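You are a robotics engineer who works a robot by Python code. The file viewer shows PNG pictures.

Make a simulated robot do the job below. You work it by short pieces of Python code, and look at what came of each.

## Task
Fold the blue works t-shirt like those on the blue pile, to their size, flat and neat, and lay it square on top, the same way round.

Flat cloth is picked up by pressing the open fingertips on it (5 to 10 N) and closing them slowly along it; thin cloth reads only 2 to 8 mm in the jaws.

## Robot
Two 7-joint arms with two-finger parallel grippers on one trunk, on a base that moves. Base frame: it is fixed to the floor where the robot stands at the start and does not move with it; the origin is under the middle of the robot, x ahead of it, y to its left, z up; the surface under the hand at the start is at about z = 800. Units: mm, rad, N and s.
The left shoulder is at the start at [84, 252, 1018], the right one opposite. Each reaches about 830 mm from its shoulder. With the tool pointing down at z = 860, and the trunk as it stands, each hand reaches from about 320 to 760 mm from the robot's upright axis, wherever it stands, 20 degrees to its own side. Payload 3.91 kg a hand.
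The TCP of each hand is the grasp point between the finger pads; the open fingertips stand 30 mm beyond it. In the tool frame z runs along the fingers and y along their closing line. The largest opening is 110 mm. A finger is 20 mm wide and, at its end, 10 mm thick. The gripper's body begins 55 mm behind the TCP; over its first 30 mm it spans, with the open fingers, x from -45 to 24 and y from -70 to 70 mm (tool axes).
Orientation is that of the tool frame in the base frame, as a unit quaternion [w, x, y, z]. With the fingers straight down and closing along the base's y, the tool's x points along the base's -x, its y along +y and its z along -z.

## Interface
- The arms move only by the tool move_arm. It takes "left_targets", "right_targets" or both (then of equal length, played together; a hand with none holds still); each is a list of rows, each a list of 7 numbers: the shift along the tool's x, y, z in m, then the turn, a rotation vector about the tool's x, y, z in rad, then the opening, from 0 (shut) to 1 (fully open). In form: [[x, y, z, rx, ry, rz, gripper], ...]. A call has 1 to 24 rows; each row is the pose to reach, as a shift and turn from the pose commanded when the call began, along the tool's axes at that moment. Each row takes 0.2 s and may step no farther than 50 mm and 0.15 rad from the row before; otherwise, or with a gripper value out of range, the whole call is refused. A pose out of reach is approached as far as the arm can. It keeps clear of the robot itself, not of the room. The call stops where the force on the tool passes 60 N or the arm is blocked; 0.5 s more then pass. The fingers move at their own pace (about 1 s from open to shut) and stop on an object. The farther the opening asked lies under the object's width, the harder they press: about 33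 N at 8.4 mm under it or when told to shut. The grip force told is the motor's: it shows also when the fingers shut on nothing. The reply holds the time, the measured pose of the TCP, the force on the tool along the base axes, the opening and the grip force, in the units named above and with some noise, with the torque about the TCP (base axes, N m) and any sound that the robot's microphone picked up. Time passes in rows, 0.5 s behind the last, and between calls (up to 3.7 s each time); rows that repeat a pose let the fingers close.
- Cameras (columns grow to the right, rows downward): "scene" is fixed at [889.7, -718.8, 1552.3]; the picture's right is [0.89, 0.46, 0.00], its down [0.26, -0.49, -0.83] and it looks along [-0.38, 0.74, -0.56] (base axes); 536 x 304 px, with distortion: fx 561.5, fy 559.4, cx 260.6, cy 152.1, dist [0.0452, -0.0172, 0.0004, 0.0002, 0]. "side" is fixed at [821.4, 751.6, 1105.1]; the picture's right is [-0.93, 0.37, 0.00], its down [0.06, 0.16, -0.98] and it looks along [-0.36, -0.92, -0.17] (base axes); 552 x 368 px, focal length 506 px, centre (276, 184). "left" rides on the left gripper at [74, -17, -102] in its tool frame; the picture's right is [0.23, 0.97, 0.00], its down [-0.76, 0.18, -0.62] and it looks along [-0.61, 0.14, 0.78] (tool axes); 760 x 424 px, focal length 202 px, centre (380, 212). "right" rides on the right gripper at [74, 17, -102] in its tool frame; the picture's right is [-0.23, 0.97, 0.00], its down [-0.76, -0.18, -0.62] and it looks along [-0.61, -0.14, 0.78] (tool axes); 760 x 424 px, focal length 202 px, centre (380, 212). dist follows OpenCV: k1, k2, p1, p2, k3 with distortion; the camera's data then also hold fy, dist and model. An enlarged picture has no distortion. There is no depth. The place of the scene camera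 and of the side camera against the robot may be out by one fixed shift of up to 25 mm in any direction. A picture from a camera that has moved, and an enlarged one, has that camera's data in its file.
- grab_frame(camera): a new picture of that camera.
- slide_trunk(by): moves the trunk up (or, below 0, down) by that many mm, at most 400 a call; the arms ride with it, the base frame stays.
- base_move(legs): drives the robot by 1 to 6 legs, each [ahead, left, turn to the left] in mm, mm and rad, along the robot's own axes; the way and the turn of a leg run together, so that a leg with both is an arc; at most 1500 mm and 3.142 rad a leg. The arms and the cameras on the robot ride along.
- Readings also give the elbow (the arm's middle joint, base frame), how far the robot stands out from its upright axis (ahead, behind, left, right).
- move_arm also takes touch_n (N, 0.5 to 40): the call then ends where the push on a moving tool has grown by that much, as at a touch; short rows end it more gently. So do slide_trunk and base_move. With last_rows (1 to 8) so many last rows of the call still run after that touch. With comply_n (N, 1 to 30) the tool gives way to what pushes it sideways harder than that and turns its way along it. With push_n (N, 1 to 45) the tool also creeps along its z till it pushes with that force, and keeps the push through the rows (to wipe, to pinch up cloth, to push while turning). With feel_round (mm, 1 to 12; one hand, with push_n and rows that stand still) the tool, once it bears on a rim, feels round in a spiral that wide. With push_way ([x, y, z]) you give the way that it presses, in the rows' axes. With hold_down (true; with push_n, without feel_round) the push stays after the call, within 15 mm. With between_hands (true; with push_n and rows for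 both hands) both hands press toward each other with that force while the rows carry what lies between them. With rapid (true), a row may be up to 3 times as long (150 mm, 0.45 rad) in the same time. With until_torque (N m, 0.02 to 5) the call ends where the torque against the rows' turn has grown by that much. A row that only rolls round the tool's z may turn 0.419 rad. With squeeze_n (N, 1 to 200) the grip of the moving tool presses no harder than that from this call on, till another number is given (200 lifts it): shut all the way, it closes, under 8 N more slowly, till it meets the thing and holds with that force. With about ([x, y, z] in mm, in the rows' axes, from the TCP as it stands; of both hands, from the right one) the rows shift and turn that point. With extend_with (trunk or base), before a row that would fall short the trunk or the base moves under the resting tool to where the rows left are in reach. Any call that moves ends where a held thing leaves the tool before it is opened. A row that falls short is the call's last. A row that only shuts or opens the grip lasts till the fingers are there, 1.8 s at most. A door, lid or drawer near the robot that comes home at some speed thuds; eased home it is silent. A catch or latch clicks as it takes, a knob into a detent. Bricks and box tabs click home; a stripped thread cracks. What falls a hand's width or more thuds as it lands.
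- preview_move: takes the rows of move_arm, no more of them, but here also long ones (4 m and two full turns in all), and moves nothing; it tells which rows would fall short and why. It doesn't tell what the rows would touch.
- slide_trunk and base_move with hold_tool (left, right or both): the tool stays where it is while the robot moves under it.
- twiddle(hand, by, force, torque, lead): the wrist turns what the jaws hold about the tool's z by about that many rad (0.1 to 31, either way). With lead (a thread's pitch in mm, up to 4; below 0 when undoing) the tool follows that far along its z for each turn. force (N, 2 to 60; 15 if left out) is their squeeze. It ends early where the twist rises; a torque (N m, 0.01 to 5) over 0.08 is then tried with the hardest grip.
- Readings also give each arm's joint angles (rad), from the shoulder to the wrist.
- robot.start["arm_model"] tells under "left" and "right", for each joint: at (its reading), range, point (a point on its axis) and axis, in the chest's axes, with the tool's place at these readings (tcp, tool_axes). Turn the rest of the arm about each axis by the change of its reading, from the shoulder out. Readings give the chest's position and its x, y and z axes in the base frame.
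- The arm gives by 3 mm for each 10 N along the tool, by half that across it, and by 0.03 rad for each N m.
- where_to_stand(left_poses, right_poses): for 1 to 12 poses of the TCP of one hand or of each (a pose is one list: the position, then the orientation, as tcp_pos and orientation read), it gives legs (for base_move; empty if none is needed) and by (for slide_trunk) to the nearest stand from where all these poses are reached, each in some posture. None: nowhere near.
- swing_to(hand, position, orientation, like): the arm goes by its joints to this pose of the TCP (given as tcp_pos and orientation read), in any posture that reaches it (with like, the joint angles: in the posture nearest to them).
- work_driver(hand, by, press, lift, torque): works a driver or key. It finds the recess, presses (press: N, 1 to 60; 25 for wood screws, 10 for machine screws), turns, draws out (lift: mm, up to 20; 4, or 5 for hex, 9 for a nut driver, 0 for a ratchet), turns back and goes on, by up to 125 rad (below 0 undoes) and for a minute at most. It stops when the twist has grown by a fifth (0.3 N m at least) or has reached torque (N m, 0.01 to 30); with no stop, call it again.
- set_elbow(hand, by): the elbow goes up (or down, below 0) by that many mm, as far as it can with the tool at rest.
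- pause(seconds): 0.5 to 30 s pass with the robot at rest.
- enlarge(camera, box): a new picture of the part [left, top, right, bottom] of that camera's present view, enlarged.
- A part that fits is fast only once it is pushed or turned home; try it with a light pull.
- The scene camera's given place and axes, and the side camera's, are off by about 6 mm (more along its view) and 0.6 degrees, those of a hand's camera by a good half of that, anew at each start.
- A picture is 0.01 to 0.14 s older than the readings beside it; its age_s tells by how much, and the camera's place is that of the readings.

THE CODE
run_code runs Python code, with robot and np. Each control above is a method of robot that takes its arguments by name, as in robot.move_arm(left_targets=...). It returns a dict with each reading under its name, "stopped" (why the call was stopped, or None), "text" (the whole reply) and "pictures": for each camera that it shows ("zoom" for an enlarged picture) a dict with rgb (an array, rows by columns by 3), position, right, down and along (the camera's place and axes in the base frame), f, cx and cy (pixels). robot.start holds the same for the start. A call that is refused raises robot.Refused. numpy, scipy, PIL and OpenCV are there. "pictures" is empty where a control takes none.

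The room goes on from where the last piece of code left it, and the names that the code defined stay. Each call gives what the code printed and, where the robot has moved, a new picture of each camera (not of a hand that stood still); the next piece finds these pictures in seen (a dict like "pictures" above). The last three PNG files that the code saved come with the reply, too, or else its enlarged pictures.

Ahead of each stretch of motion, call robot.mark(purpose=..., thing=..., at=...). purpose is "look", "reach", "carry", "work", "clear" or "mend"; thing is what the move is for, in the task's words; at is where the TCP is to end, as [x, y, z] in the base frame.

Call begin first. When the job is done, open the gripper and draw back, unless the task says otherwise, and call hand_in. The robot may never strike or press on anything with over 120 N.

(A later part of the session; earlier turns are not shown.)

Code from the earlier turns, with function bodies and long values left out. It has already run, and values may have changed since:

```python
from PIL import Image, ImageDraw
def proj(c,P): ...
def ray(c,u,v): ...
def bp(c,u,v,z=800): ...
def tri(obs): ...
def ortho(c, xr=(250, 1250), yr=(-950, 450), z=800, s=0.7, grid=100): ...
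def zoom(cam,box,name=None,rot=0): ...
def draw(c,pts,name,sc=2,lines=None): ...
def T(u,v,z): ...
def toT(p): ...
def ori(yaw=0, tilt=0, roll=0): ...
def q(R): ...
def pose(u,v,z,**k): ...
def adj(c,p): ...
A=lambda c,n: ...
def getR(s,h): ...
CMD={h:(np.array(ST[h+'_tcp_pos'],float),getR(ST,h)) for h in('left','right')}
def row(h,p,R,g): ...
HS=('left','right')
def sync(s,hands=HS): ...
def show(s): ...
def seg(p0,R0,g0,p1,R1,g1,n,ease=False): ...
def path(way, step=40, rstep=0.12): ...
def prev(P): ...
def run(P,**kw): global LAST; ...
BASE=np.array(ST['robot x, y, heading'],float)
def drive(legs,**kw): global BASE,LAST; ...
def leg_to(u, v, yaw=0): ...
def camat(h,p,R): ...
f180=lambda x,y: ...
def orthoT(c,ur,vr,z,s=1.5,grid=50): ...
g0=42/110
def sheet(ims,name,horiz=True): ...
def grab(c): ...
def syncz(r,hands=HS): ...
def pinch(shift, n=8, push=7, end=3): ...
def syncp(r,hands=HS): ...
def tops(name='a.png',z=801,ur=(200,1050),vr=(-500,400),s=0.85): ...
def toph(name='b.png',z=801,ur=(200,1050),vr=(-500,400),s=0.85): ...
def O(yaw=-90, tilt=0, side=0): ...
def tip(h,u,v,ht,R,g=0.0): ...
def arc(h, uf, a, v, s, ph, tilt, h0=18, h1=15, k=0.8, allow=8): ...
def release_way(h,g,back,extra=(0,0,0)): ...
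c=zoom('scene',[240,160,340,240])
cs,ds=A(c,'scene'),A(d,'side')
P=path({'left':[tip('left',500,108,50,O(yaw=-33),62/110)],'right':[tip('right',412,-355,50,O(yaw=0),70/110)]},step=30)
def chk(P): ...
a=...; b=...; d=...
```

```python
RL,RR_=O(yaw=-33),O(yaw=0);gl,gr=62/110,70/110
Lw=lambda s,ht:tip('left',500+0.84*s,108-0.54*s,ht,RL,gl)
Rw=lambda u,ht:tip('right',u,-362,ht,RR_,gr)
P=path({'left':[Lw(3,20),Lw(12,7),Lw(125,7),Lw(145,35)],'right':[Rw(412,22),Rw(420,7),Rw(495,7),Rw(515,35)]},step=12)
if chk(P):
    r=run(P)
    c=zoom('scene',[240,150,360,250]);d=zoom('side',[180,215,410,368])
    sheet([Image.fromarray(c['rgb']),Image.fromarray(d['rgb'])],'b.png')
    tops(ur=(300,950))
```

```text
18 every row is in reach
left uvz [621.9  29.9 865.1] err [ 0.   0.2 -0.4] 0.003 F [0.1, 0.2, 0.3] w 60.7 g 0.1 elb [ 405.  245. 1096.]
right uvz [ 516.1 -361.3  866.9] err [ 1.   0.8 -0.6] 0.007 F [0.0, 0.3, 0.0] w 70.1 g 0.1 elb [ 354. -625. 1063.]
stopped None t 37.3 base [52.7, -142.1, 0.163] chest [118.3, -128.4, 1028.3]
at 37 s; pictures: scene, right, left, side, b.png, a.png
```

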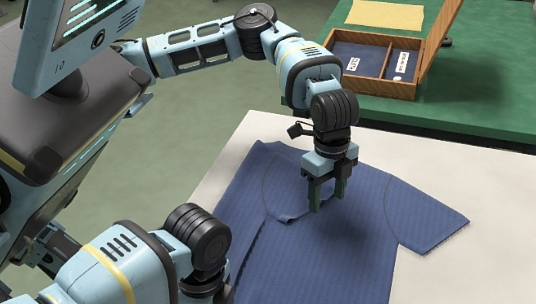

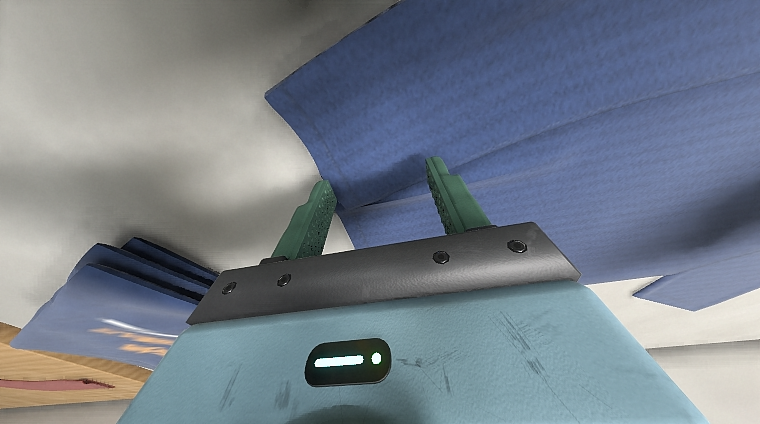

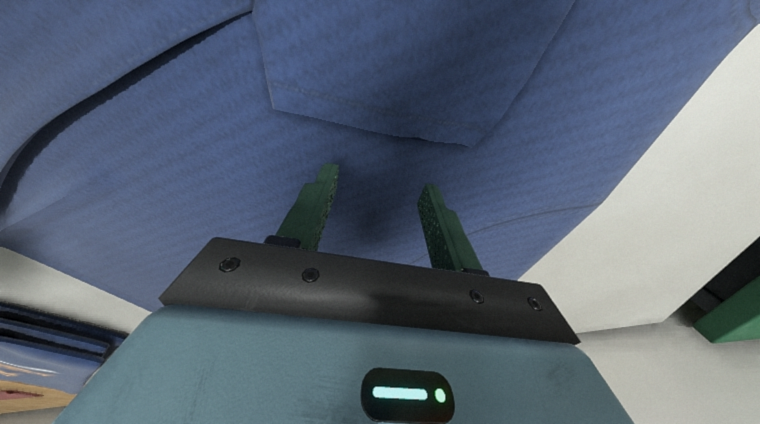

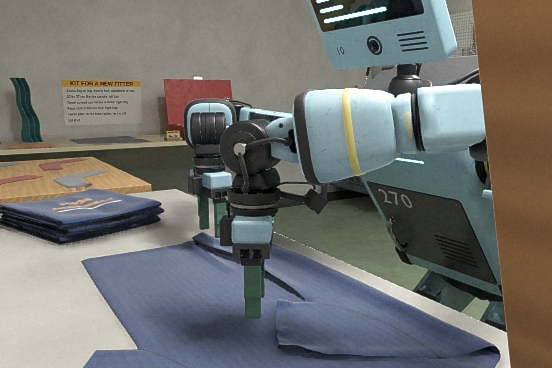

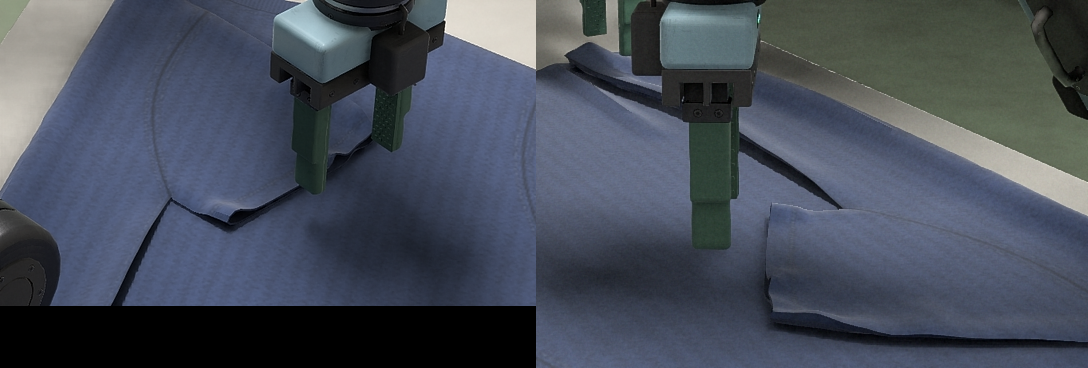

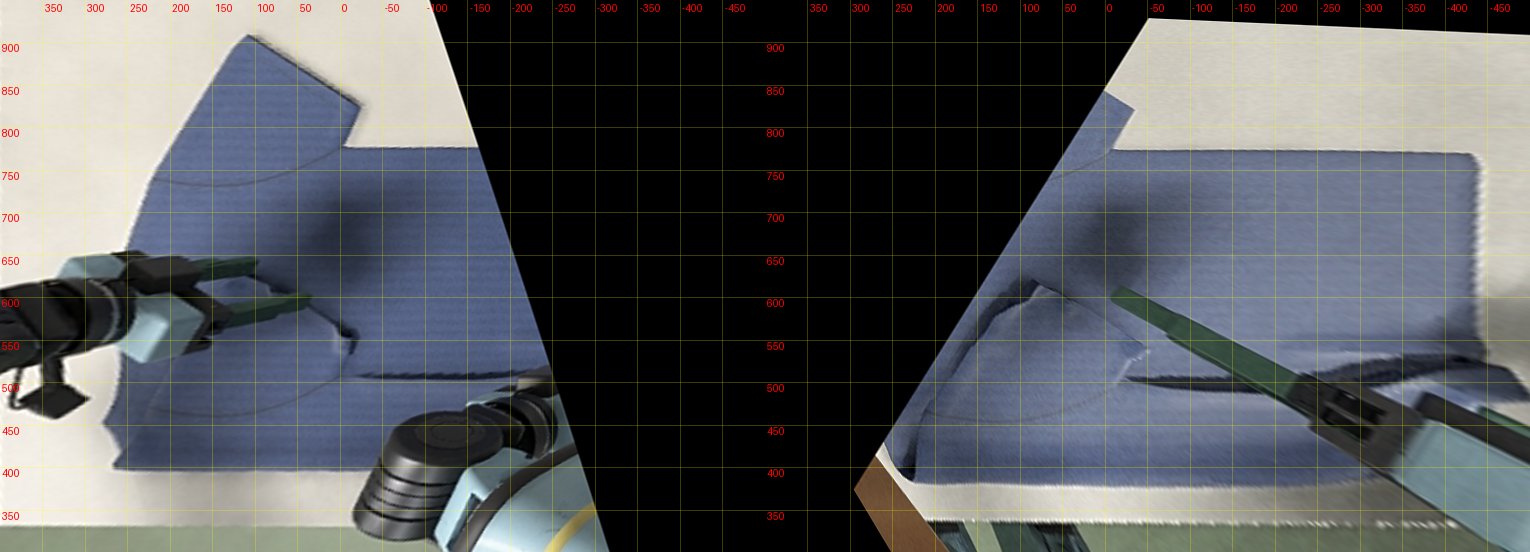

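```python
b=zoom('right',[200,0,640,260]);Zh=b
orthoT(b,(330,700),(-470,-50),804,s=2).save('a.png')
Image.fromarray(zoom('right',[240,60,480,260])['rgb']).rotate(180).save('b.png')
d=zoom('side',[160,215,280,295],'c.png')
```

```text
at 37 s; pictures: a.png, b.png, c.png
```

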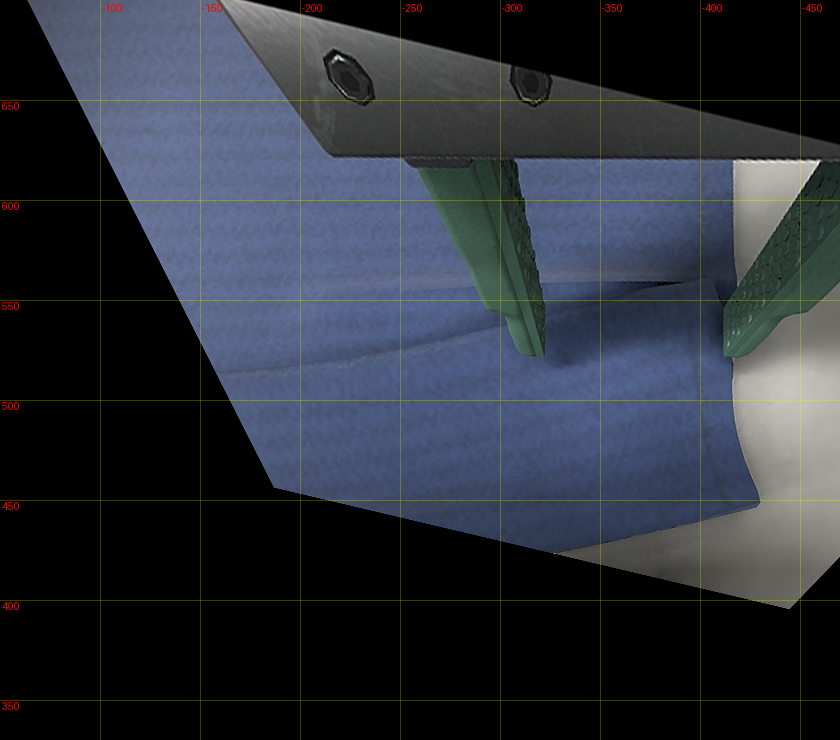

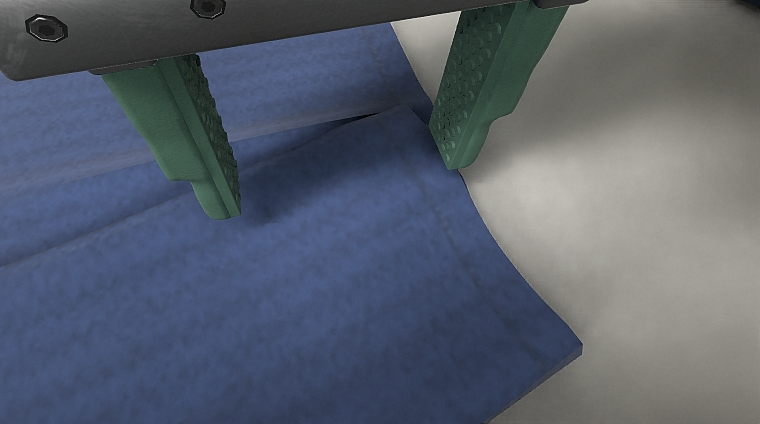

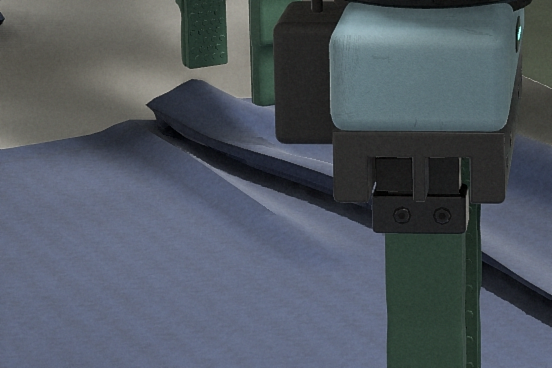

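```python
robot.mark(purpose='mend',thing='blue works t-shirt: hem corner dragged inward',at=list(T(417,-359,836)))
P=path({'right':[tip('right',472,-362,26,O(yaw=6),gr),tip('right',470,-362,10,O(yaw=6),gr)]},step=25)
r=run(P)
w=tip('right',470,-362,10,O(yaw=6),gr)
P={'right':[w]*3+seg(*w,*tip('right',417,-359,10,O(yaw=-6),gr),8)}
r=run(P,push_n=4);syncz(r,['right'])
b=zoom('right',[200,60,700,300]);orthoT(b,(330,700),(-470,-50),804,s=2).save('a.png')
d=zoom('side',[160,215,330,315],'c.png')
```

```text
left uvz [621.7  30.1 865.1] err [-0.2  0.4 -0.4] 0.003 F [0.1, 0.2, 0.0] w 60.7 g 0.1 elb [ 404.  246. 1095.]
right uvz [ 471.  -361.6  842.2] err [ 0.9  0.6 -0.3] 0.003 F [0.0, 0.1, 0.0] w 70.1 g 0.1 elb [ 339. -640. 1056.]
stopped None t 38.4 base [52.7, -142.1, 0.163] chest [118.5, -128.4, 1027.5]
left uvz [621.6  30.1 864.9] err [-0.3  0.4 -0.6] 0.003 F [0.1, 0.3, -0.1] w 60.7 g 0.1 elb [ 404.  246. 1095.]
right uvz [ 418.  -358.3  836.4] err [ 0.9  0.9 -6.1] 0.008 F [0.9, 0.7, 2.9] w 70.1 g 0.1 elb [ 327. -652. 1051.]
stopped None t 41.0 base [52.7, -142.1, 0.163] chest [118.3, -128.4, 1027.5]
at 41 s; pictures: scene, right, side, a.png, c.png
```

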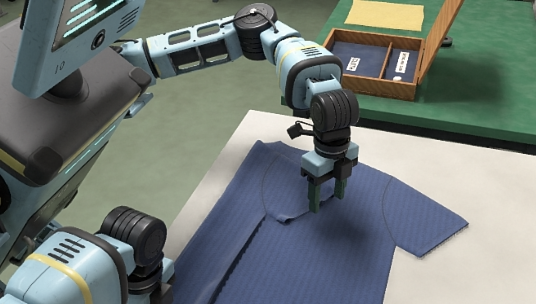

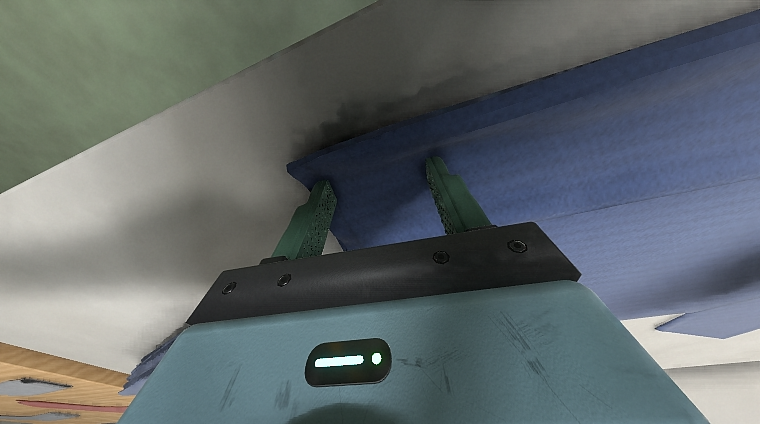

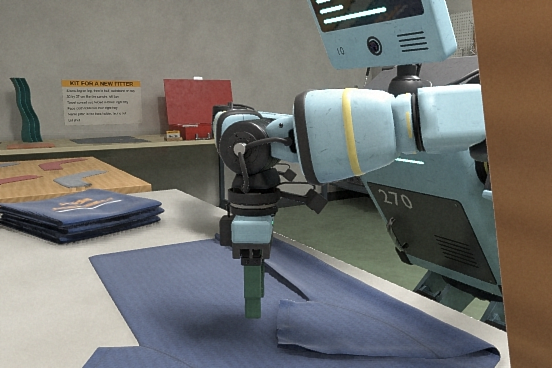

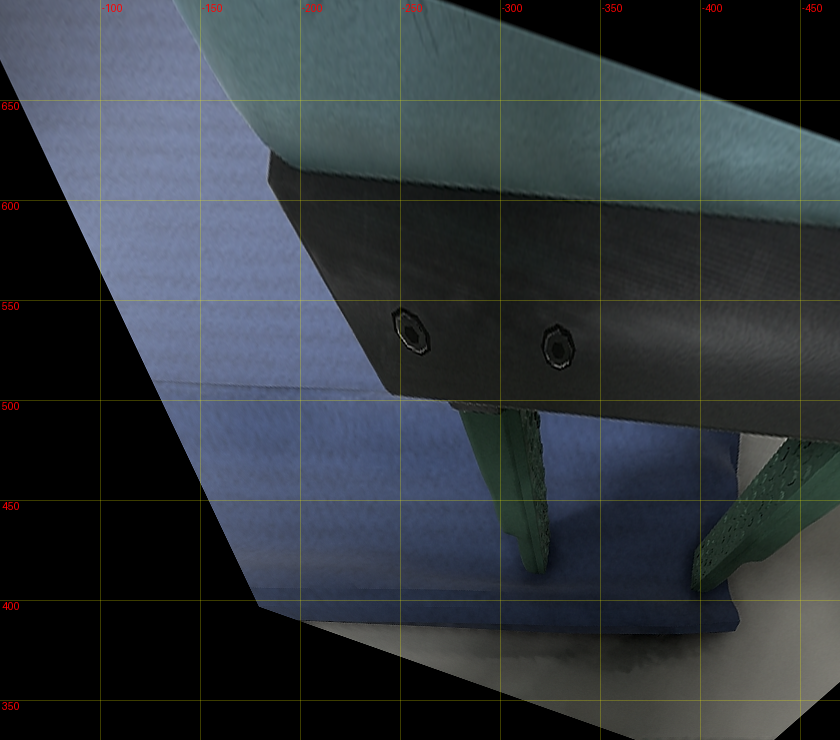

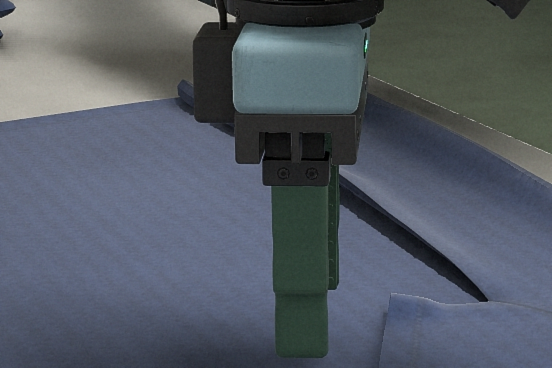

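```python
tops(ur=(300,950))
zs=A(zoom('side',[60,230,180,368]),'side');Image.fromarray(zs['rgb']).save('b.png')
orthoT(A(zoom('scene',[230,120,480,304]),'scene'),(330,950),(-250,330),801,s=1.5).save('c.png')
```

```text
at 41 s; pictures: a.png, b.png, c.png
```

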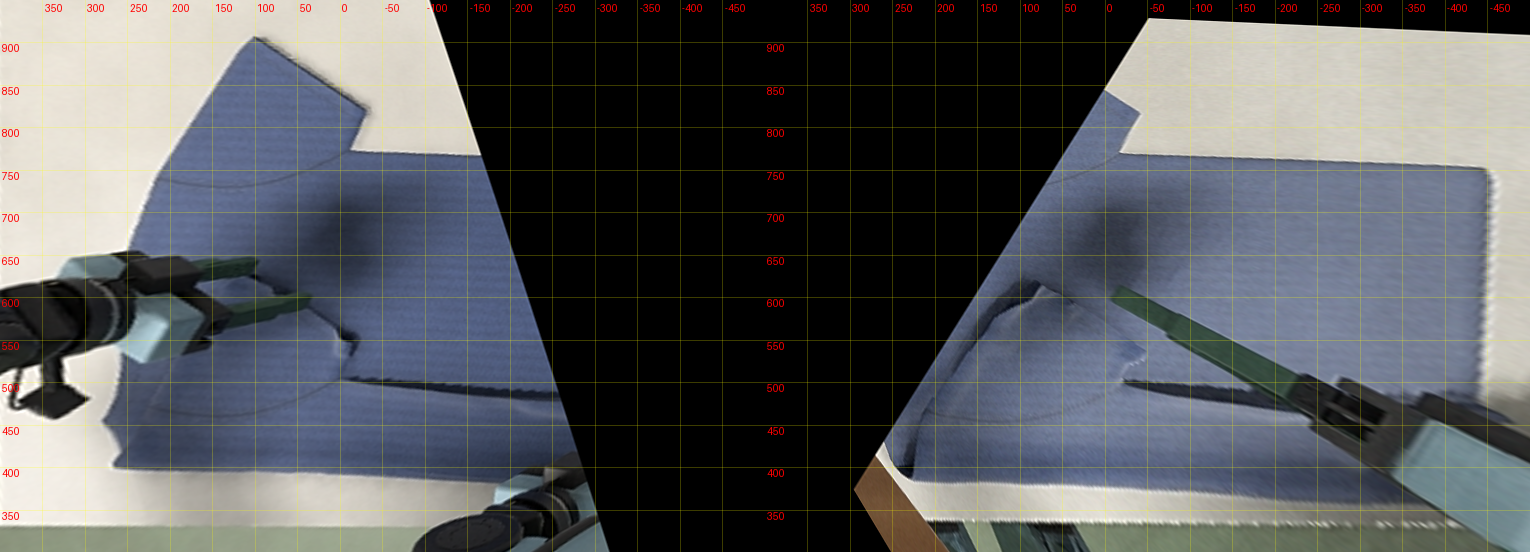

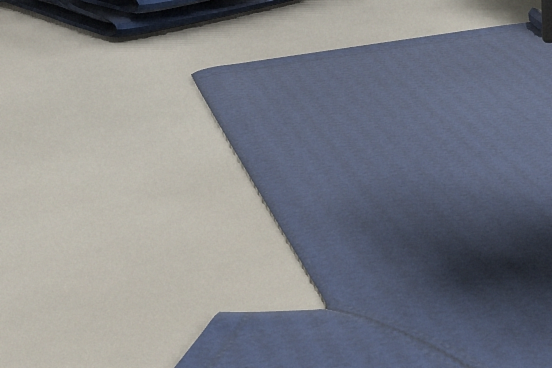

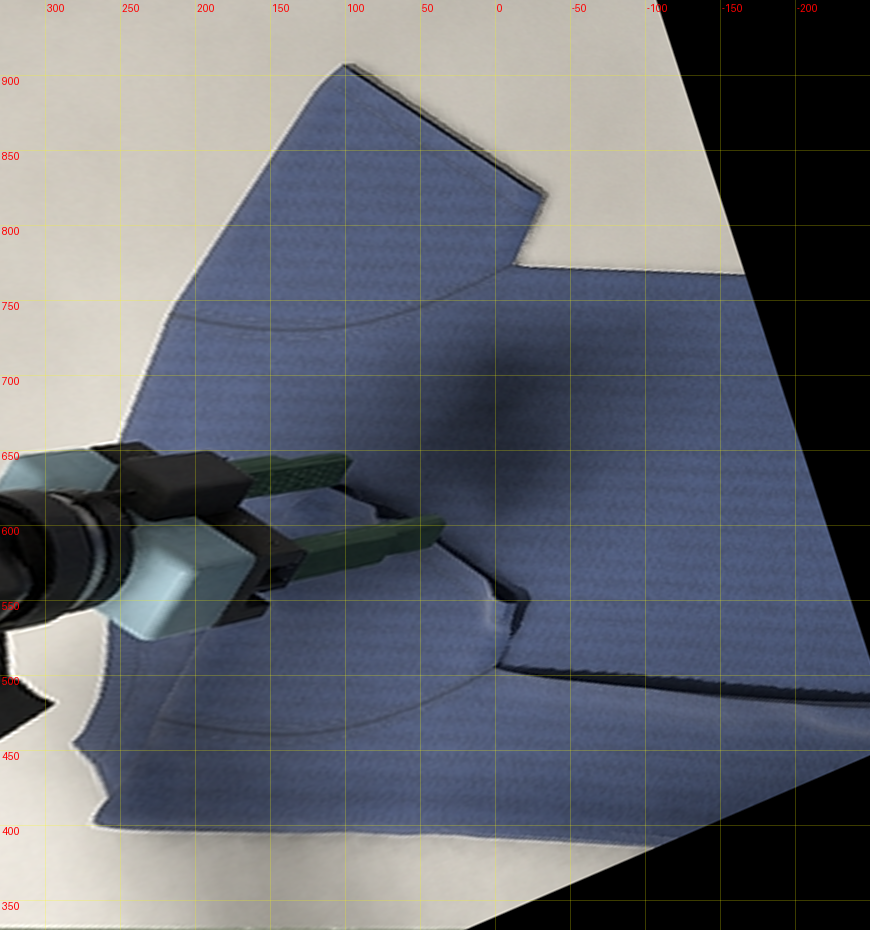

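```python
robot.mark(purpose='reach',thing='blue works t-shirt: far sleeve tip and hem corner',at=list(T(863,94,845)))
RY=O(yaw=-90)
syncp(LAST,['left'])
P=path({'left':[tip('left',630,40,52,O(yaw=-38),0.55),tip('left',712,100,55,RY,g0)],'right':[tip('right',419,-359,36,O(yaw=-6),gr),tip('right',585,-402,60,RY,g0)]},step=35)
if chk(P):
    r=run(P)
    r=drive([leg_to(165,-157)]);print(toT(np.array([*BASE[:2],0])))
    sheet([orthoT(grab('left'),(700,960),(-60,220),801,s=2.2,grid=20),orthoT(grab('right'),(580,840),(-500,-220),801,s=2.2,grid=20)],'a.png')
```

```text
14 every row is in reach
left uvz [711.7  99.3 885.9] err [-0.1 -0.7  0.4] 0.006 F [0.3, 0.0, 0.0] w 43.5 g 0.1 elb [ 424.  212. 1072.]
right uvz [ 585.4 -402.4  891.2] err [ 0.5 -0.4 -1.3] 0.007 F [-0.1, 0.1, 0.0] w 42.1 g 0.0 elb [ 360. -614. 1079.]
stopped None t 44.3 base [52.7, -142.1, 0.163] chest [118.4, -128.6, 1027.5]
left uvz [846.6  91.6 886.1] err [ 1.5 -9.9  0.6] 0.006 F [0.1, 0.2, -0.1] w 43.5 g 0.0 elb [ 558.  204. 1072.]
right uvz [ 720.3 -410.6  891.3] err [-0.4 -9.8 -1.2] 0.009 F [-0.2, -0.1, 0.0] w 42.1 g 0.1 elb [ 495. -622. 1079.]
stopped None t 46.1 base [187.2, -121.4, 0.168] chest [252.7, -114.6, 1027.8]
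[ 164.59588526 -150.63198384    0.        ]
at 46 s; pictures: scene, right, left, side, a.png
```

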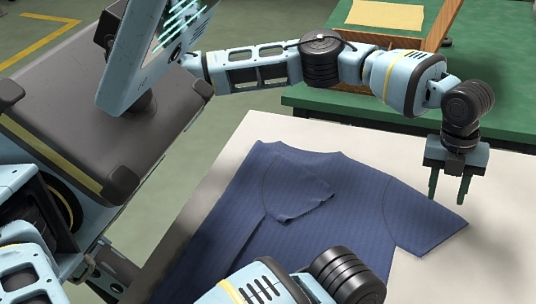

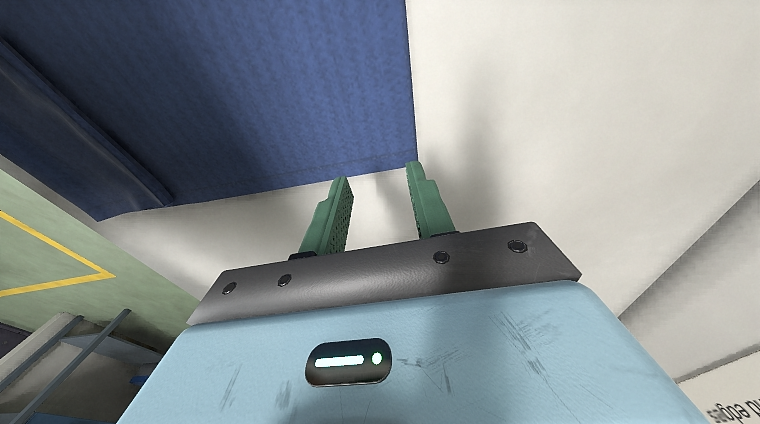

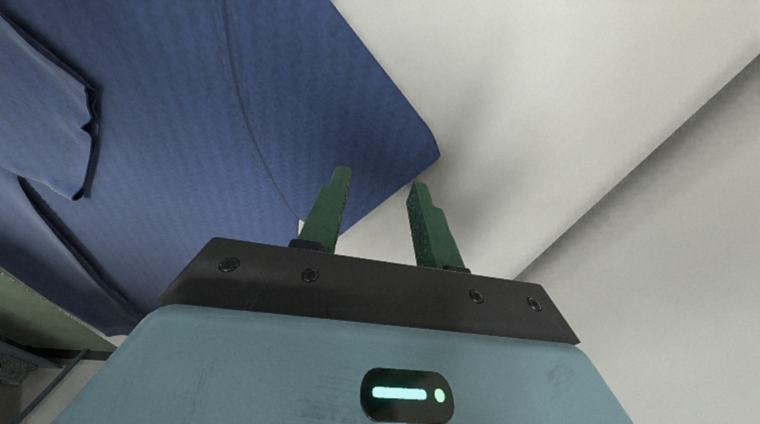

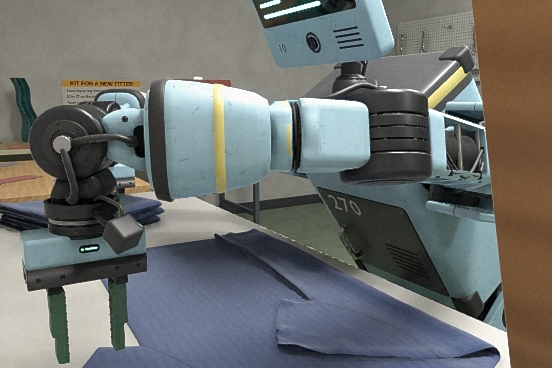

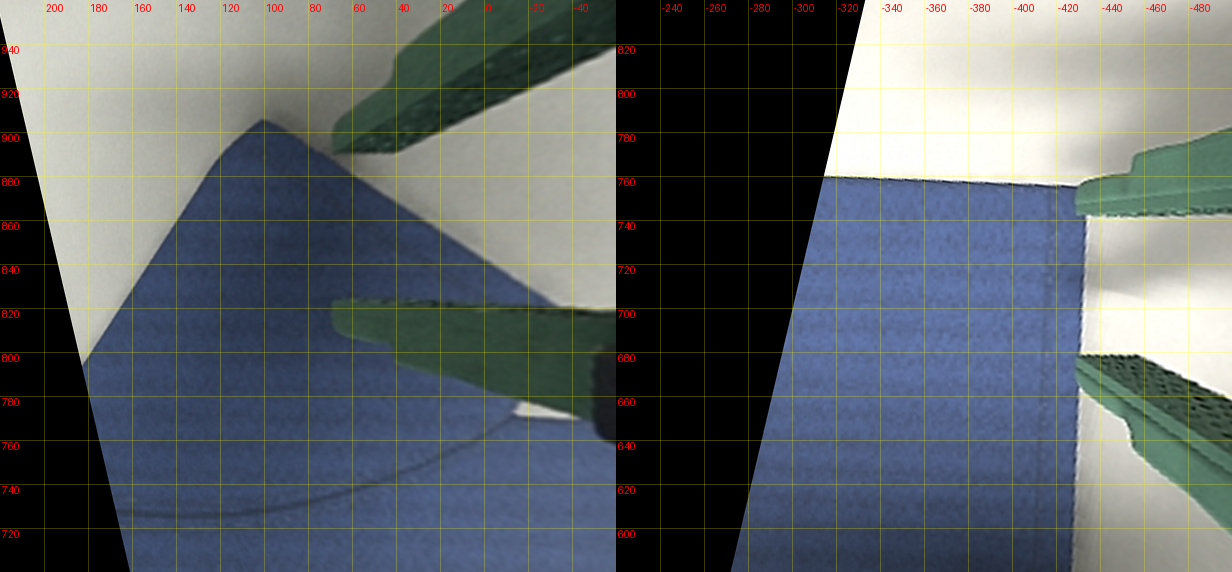

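```python
cr=grab('right');cl=grab('left')
print('near fold at hem',[toT(bp(cr,*p,z=812)).round() for p in[(95,220),(0,156)]],'flap',toT(bp(cr,172,205,z=812)).round())
print('near sleeve',toT(bp(cl,100,90,z=812)).round(),toT(bp(cl,83,198,z=812)).round(),'fold',[toT(bp(cl,*p,z=812)).round() for p in[(0,270),(110,335)]])
sync(LAST)
P=path({'left':[tip('left',864,96,8,RY,g0)],'right':[tip('right',722,-414,8,RY,g0)]},step=20)
if chk(P):
    r=run(P)
    r=run({h:[P[h][-1]]*4 for h in HS},push_n=7);syncz(r)
    r=pinch({'left':T(-18,0,0),'right':T(-18,0,0)},end=4)
    a=zoom('left',[300,110,460,250]);b=zoom('right',[300,110,460,250])
    sheet([Image.fromarray(a['rgb']).rotate(180),Image.fromarray(b['rgb']).rotate(180)],'a.png',False)
```

```text
near fold at hem [array([ 375., -411.,  812.]), array([ 373., -330.,  812.])] flap [ 482. -414.  812.]
near sleeve [632.  96. 812.] [555. -23. 812.] fold [array([ 356., -198.,  812.]), array([ 371., -436.,  812.])]
3 every row is in reach
left uvz [864.4  95.6 838. ] err [ 0.5 -0.3 -0.5] 0.005 F [-0.2, -0.1, 0.3] w 43.5 g 0.1 elb [ 569.  185. 1042.]
right uvz [ 722.4 -414.5  840.6] err [ 0.5 -0.4  0.1] 0.004 F [0.0, 0.0, 0.1] w 42.1 g 0.1 elb [ 498. -625. 1056.]
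stopped None t 47.1 base [187.5, -121.3, 0.168] chest [253.2, -114.4, 1027.6]
left uvz [864.2  95.4 828.9] err [ 0.3 -0.6 -9.6] 0.005 F [0.4, 0.1, 3.6] w 39.5 g 0.2 elb [ 569.  184. 1037.]
right uvz [ 722.3 -414.1  834.1] err [ 0.3 -0.  -6.4] 0.005 F [0.3, -0.5, 7.6] w 42.1 g 0.1 elb [ 499. -624. 1053.]
stopped None t 48.5 base [187.5, -121.3, 0.168] chest [252.6, -114.4, 1027.8]
left uvz [847.1  96.  828.9] err [1.  0.2 1.1] 0.006 F [1.9, 0.1, 7.0] w 3.4 g 33.0 elb [ 561.  209. 1041.]
right uvz [ 705.  -414.1  834.3] err [1.  0.  2.5] 0.009 F [1.8, 0.8, 7.3] w 3.9 g 32.8 elb [ 489. -634. 1053.]
stopped None t 51.1 base [187.5, -121.3, 0.168] chest [252.6, -114.4, 1027.8]
at 51 s; pictures: scene, right, left, side, a.png
```

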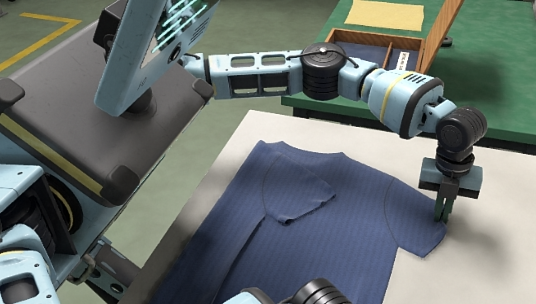

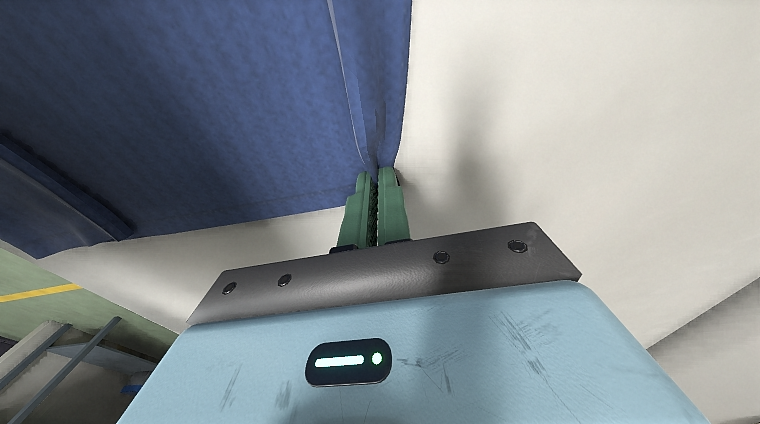

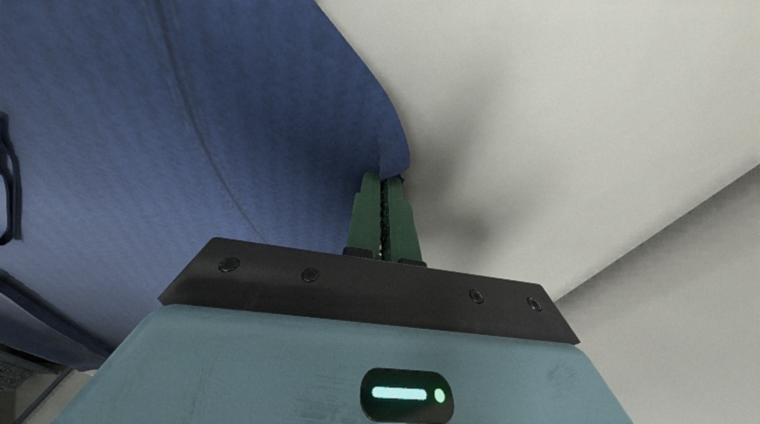

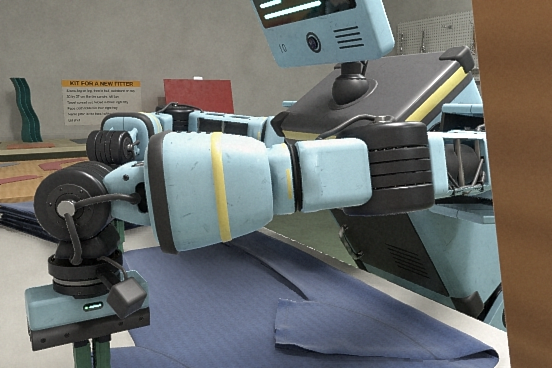

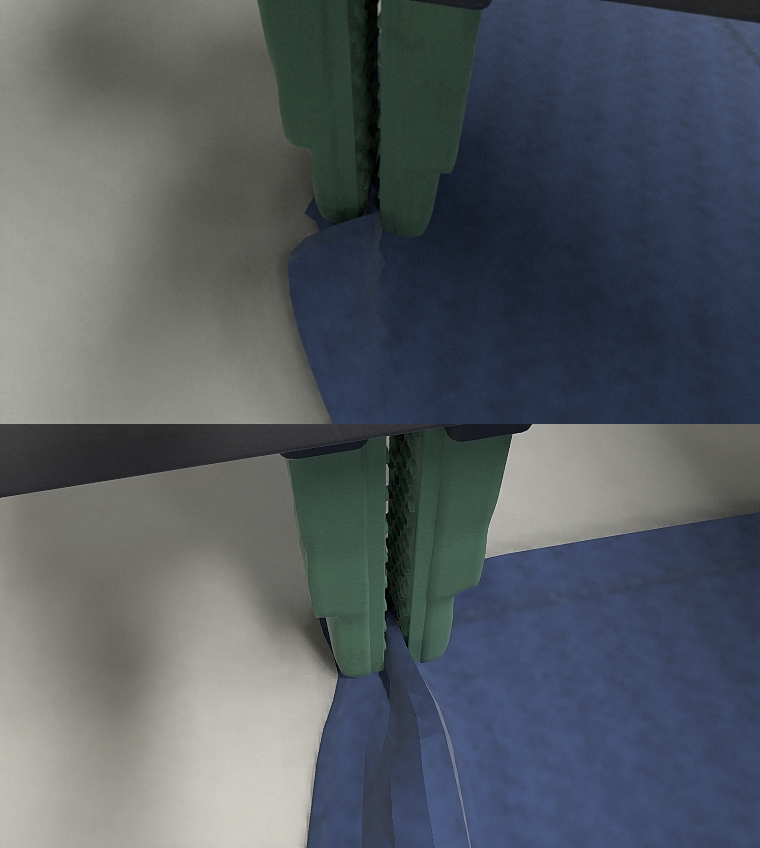

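```python
robot.mark(purpose='work',thing='blue works t-shirt: fold the far side in',at=list(T(490,108,845)))
vl=lambda p:96+6*(1-np.cos(np.radians(p)));vr=lambda p:-414+2*(1-np.cos(np.radians(p)))
FL=lambda p,t:arc('left',670,174,vl(p),-1,p,t,h0=6,h1=20)
FR=lambda p,t:arc('right',647,55,vr(p),-1,p,t,h0=8,h1=15)
W={'left':[FL(p,20*p/90) for p in range(10,91,10)],'right':[FR(p,20*p/90) for p in range(10,91,10)]}
P=path(W,step=25)
if chk(P):
    r=run(P)
    if min(r['left_width'],r['right_width'])>2:
        r=drive([[-150,0,0]],hold_tool='both');syncp(r);print(toT(np.array([*BASE[:2],0])))
        W={'left':[FL(p,20+20*(p-90)/90) for p in range(100,181,10)],'right':[FR(p,20+18*(p-90)/90) for p in range(100,181,10)]}
        P=path(W,step=25);chk(P)
```

```text
17 every row is in reach
left uvz [659.9 102.  966.2] err [ 0.1  0.  -1.7] 0.006 F [-0.1, -0.4, -0.3] w 3.3 g 33.0 elb [ 435.  361. 1099.]
right uvz [ 637.2 -412.1  873.4] err [ 0.5 -0.  -1.3] 0.004 F [0.1, 1.0, 0.1] w 3.9 g 32.9 elb [ 428. -684. 1061.]
stopped None t 55.0 base [187.5, -121.3, 0.168] chest [253.5, -114.4, 1027.6]
left uvz [661.1 102.9 965.8] err [ 1.1  1.1 -2.1] 0.006 F [0.0, -0.2, -0.3] w 3.3 g 33.2 elb [ 357.  291. 1097.]
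right uvz [ 638.4 -410.7  872.8] err [ 1.4  1.6 -1.9] 0.004 F [0.1, 0.7, 0.2] w 3.9 g 32.7 elb [ 349. -623. 1061.]
stopped None t 58.7 base [40.7, -150.0, 0.169] chest [106.2, -139.2, 1027.4]
[  15.3846831  -154.66027779    0.        ]
14 every row is in reach
at 59 s; pictures: scene, right, left, side
```

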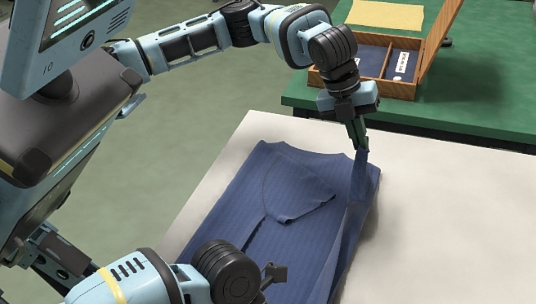

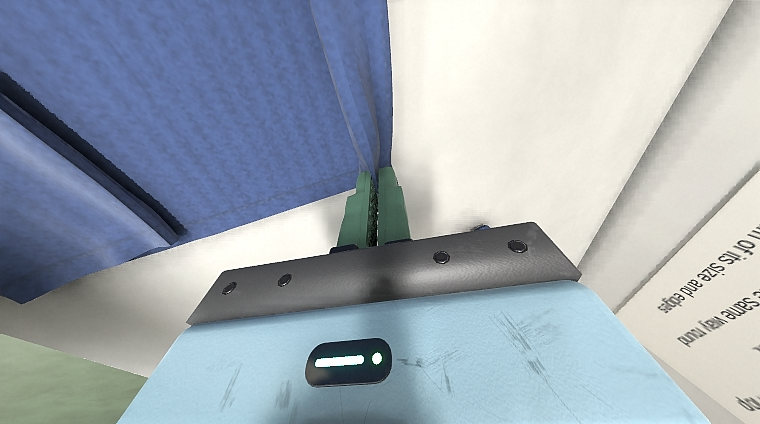

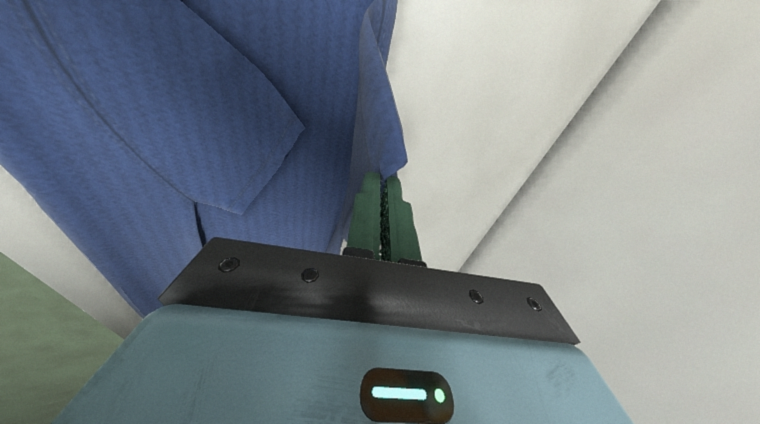

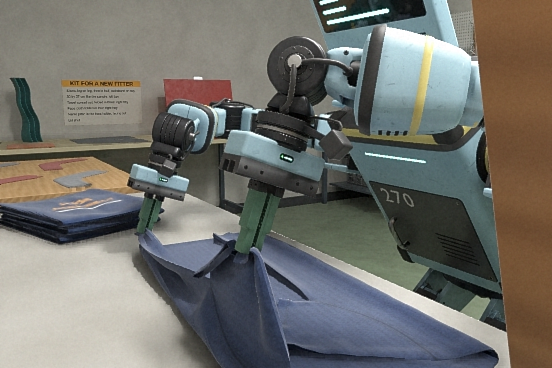

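```python
r=run(P)
tops(ur=(300,750),z=808);toph(ur=(300,750),z=808)
```

```text
left uvz [484.  108.7 844.1] err [-0.8  0.6  0.6] 0.005 F [0.1, -0.9, -0.2] w 3.3 g 33.0 elb [ 251.  393. 1031.]
right uvz [ 581.  -409.5  842.1] err [-0.6  0.4  1. ] 0.006 F [0.0, 1.2, 1.1] w 3.9 g 33.1 elb [ 303. -670. 1033.]
stopped None t 62.7 base [40.5, -150.0, 0.169] chest [105.9, -139.0, 1027.1]
at 64 s; pictures: scene, right, left, side, a.png, b.png
```

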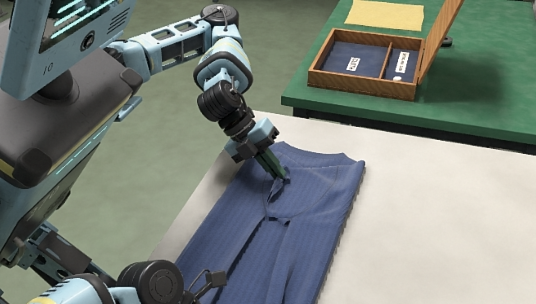

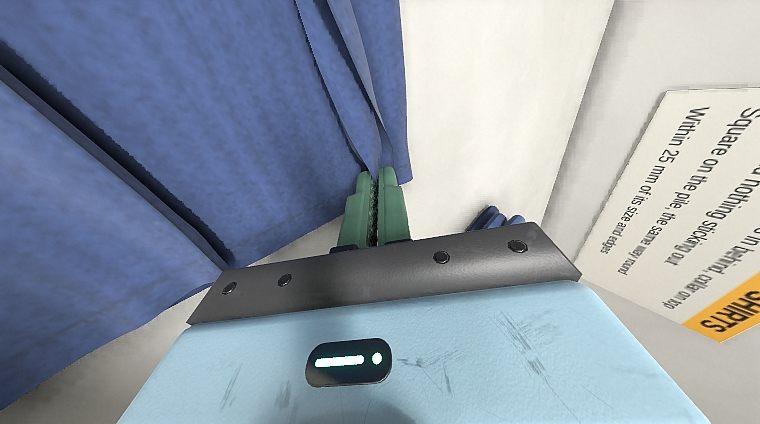

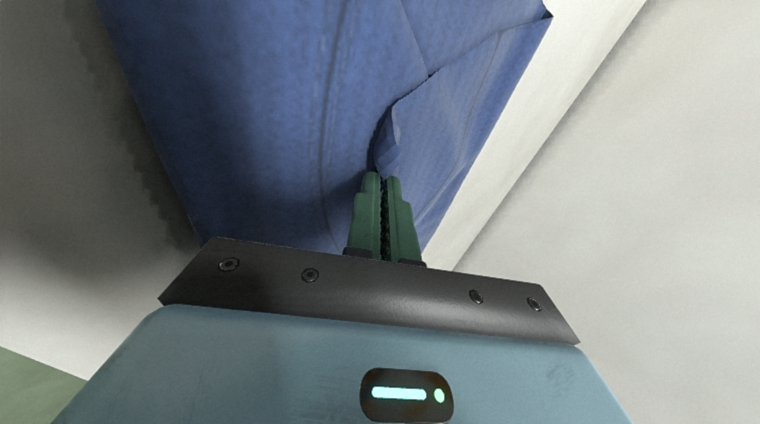

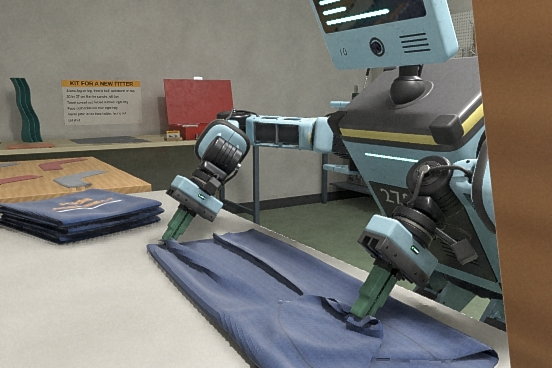

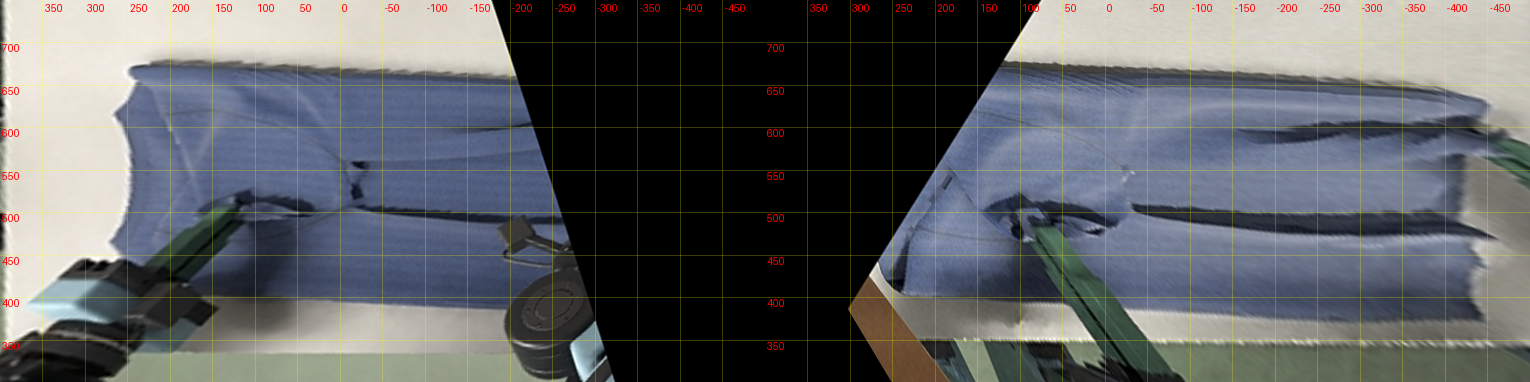

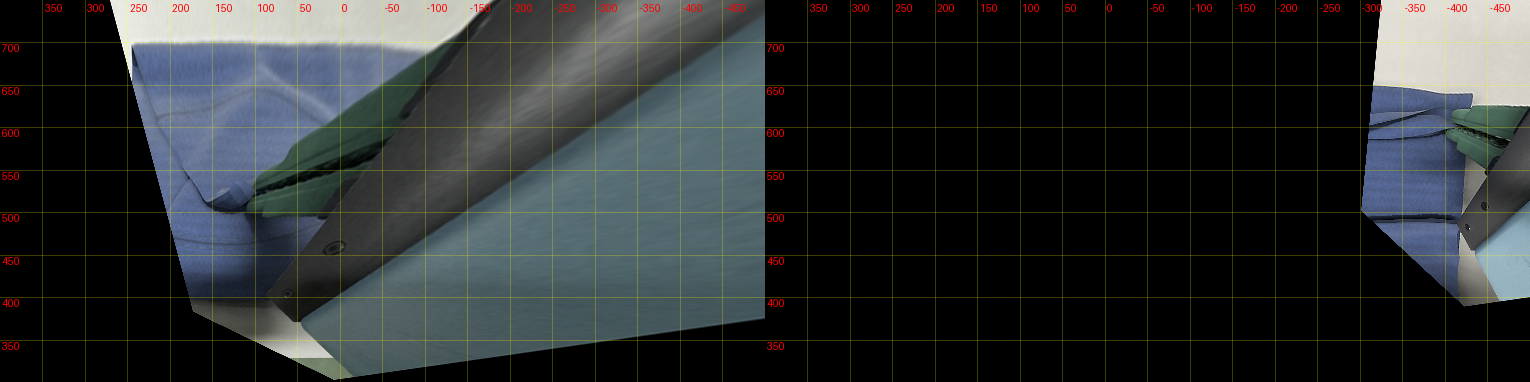

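```python
robot.mark(purpose='clear',thing='blue works t-shirt',at=list(T(560,105,885)))
wl=release_way('left',g0,50)
p,R=CMD['right'];keep=CMD['right'];CMD['right']=(p+T(10,0,0),R);wr=release_way('right',g0,50);CMD['right']=keep
wr[0]=(wr[0][0],R,0.0);wr[1]=(wr[0][0]*0.7+wr[1][0]*0.3,R,g0*0.35)
RL=O(yaw=-149)
wl+=[tip('left',500,104,65,O(yaw=-105,tilt=22),0.45),tip('left',570,103,48,RL,gl)]
wr+=[tip('right',560,-408,75,O(yaw=-90,tilt=22),g0),tip('right',540,-400,95,O(yaw=-90),g0)]
P=path({'left':wl,'right':wr},step=20)
if chk(P):
    r=run(P)
    c=zoom('scene',[230,140,370,304]);d=zoom('side',[130,215,400,368])
    sheet([Image.fromarray(c['rgb']),Image.fromarray(d['rgb'])],'b.png')
    tops(ur=(300,750),z=812);toph('c.png',ur=(300,750),z=812)
```

```text
20 left hand would fall short: row 8 (row 8: joint 4 at its end (1 is at the shoulder); short by 12.0 mm and 0.0 rad; another posture of the arm reaches the last pose; with extend_with the robot looks for a place from which the rows are in reach)
at 64 s; pictures: scene, side
```

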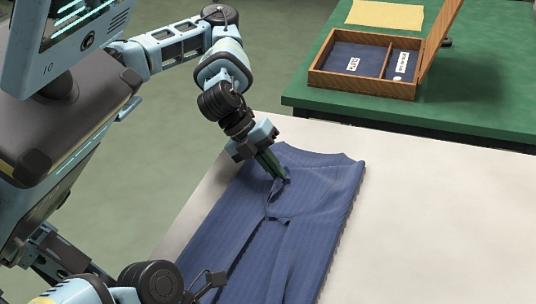

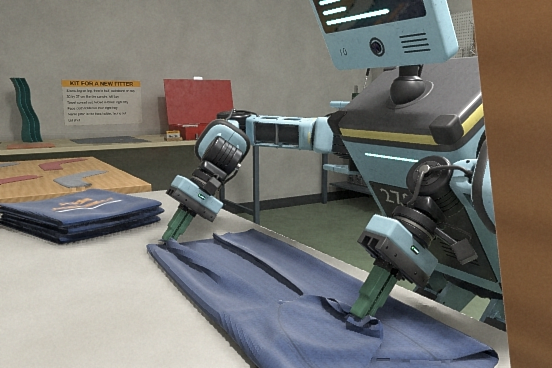

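```python
pt=wl[5][0]+wl[5][1].apply([0,0,30]);Rn=O(yaw=-90,tilt=28)
wl[5]=(pt-Rn.apply([0,0,30]),Rn,g0)
wl[6]=tip('left',500,104,68,O(yaw=-105,tilt=16),0.45)
P=path({'left':wl,'right':wr},step=20)
if chk(P):
    r=run(P)
    c=zoom('scene',[230,140,370,304]);d=zoom('side',[130,215,400,368])
    sheet([Image.fromarray(c['rgb']),Image.fromarray(d['rgb'])],'b.png')
    tops(ur=(300,750),z=812);toph('c.png',ur=(300,750),z=812)
```

```text
18 every row is in reach
left uvz [570.  103.6 878.5] err [-0.1  0.6  0. ] 0.005 F [0.2, 0.2, 0.1] w 63.0 g 0.0 elb [ 346.  314. 1069.]
right uvz [ 539.8 -399.9  928.4] err [-0.2  0.1  0.9] 0.003 F [0.1, -0.1, -0.2] w 41.6 g 0.1 elb [ 336. -630. 1090.]
stopped None t 69.0 base [40.6, -150.0, 0.169] chest [105.7, -139.2, 1029.0]
at 69 s; pictures: scene, right, left, side, b.png, a.png, c.png
```

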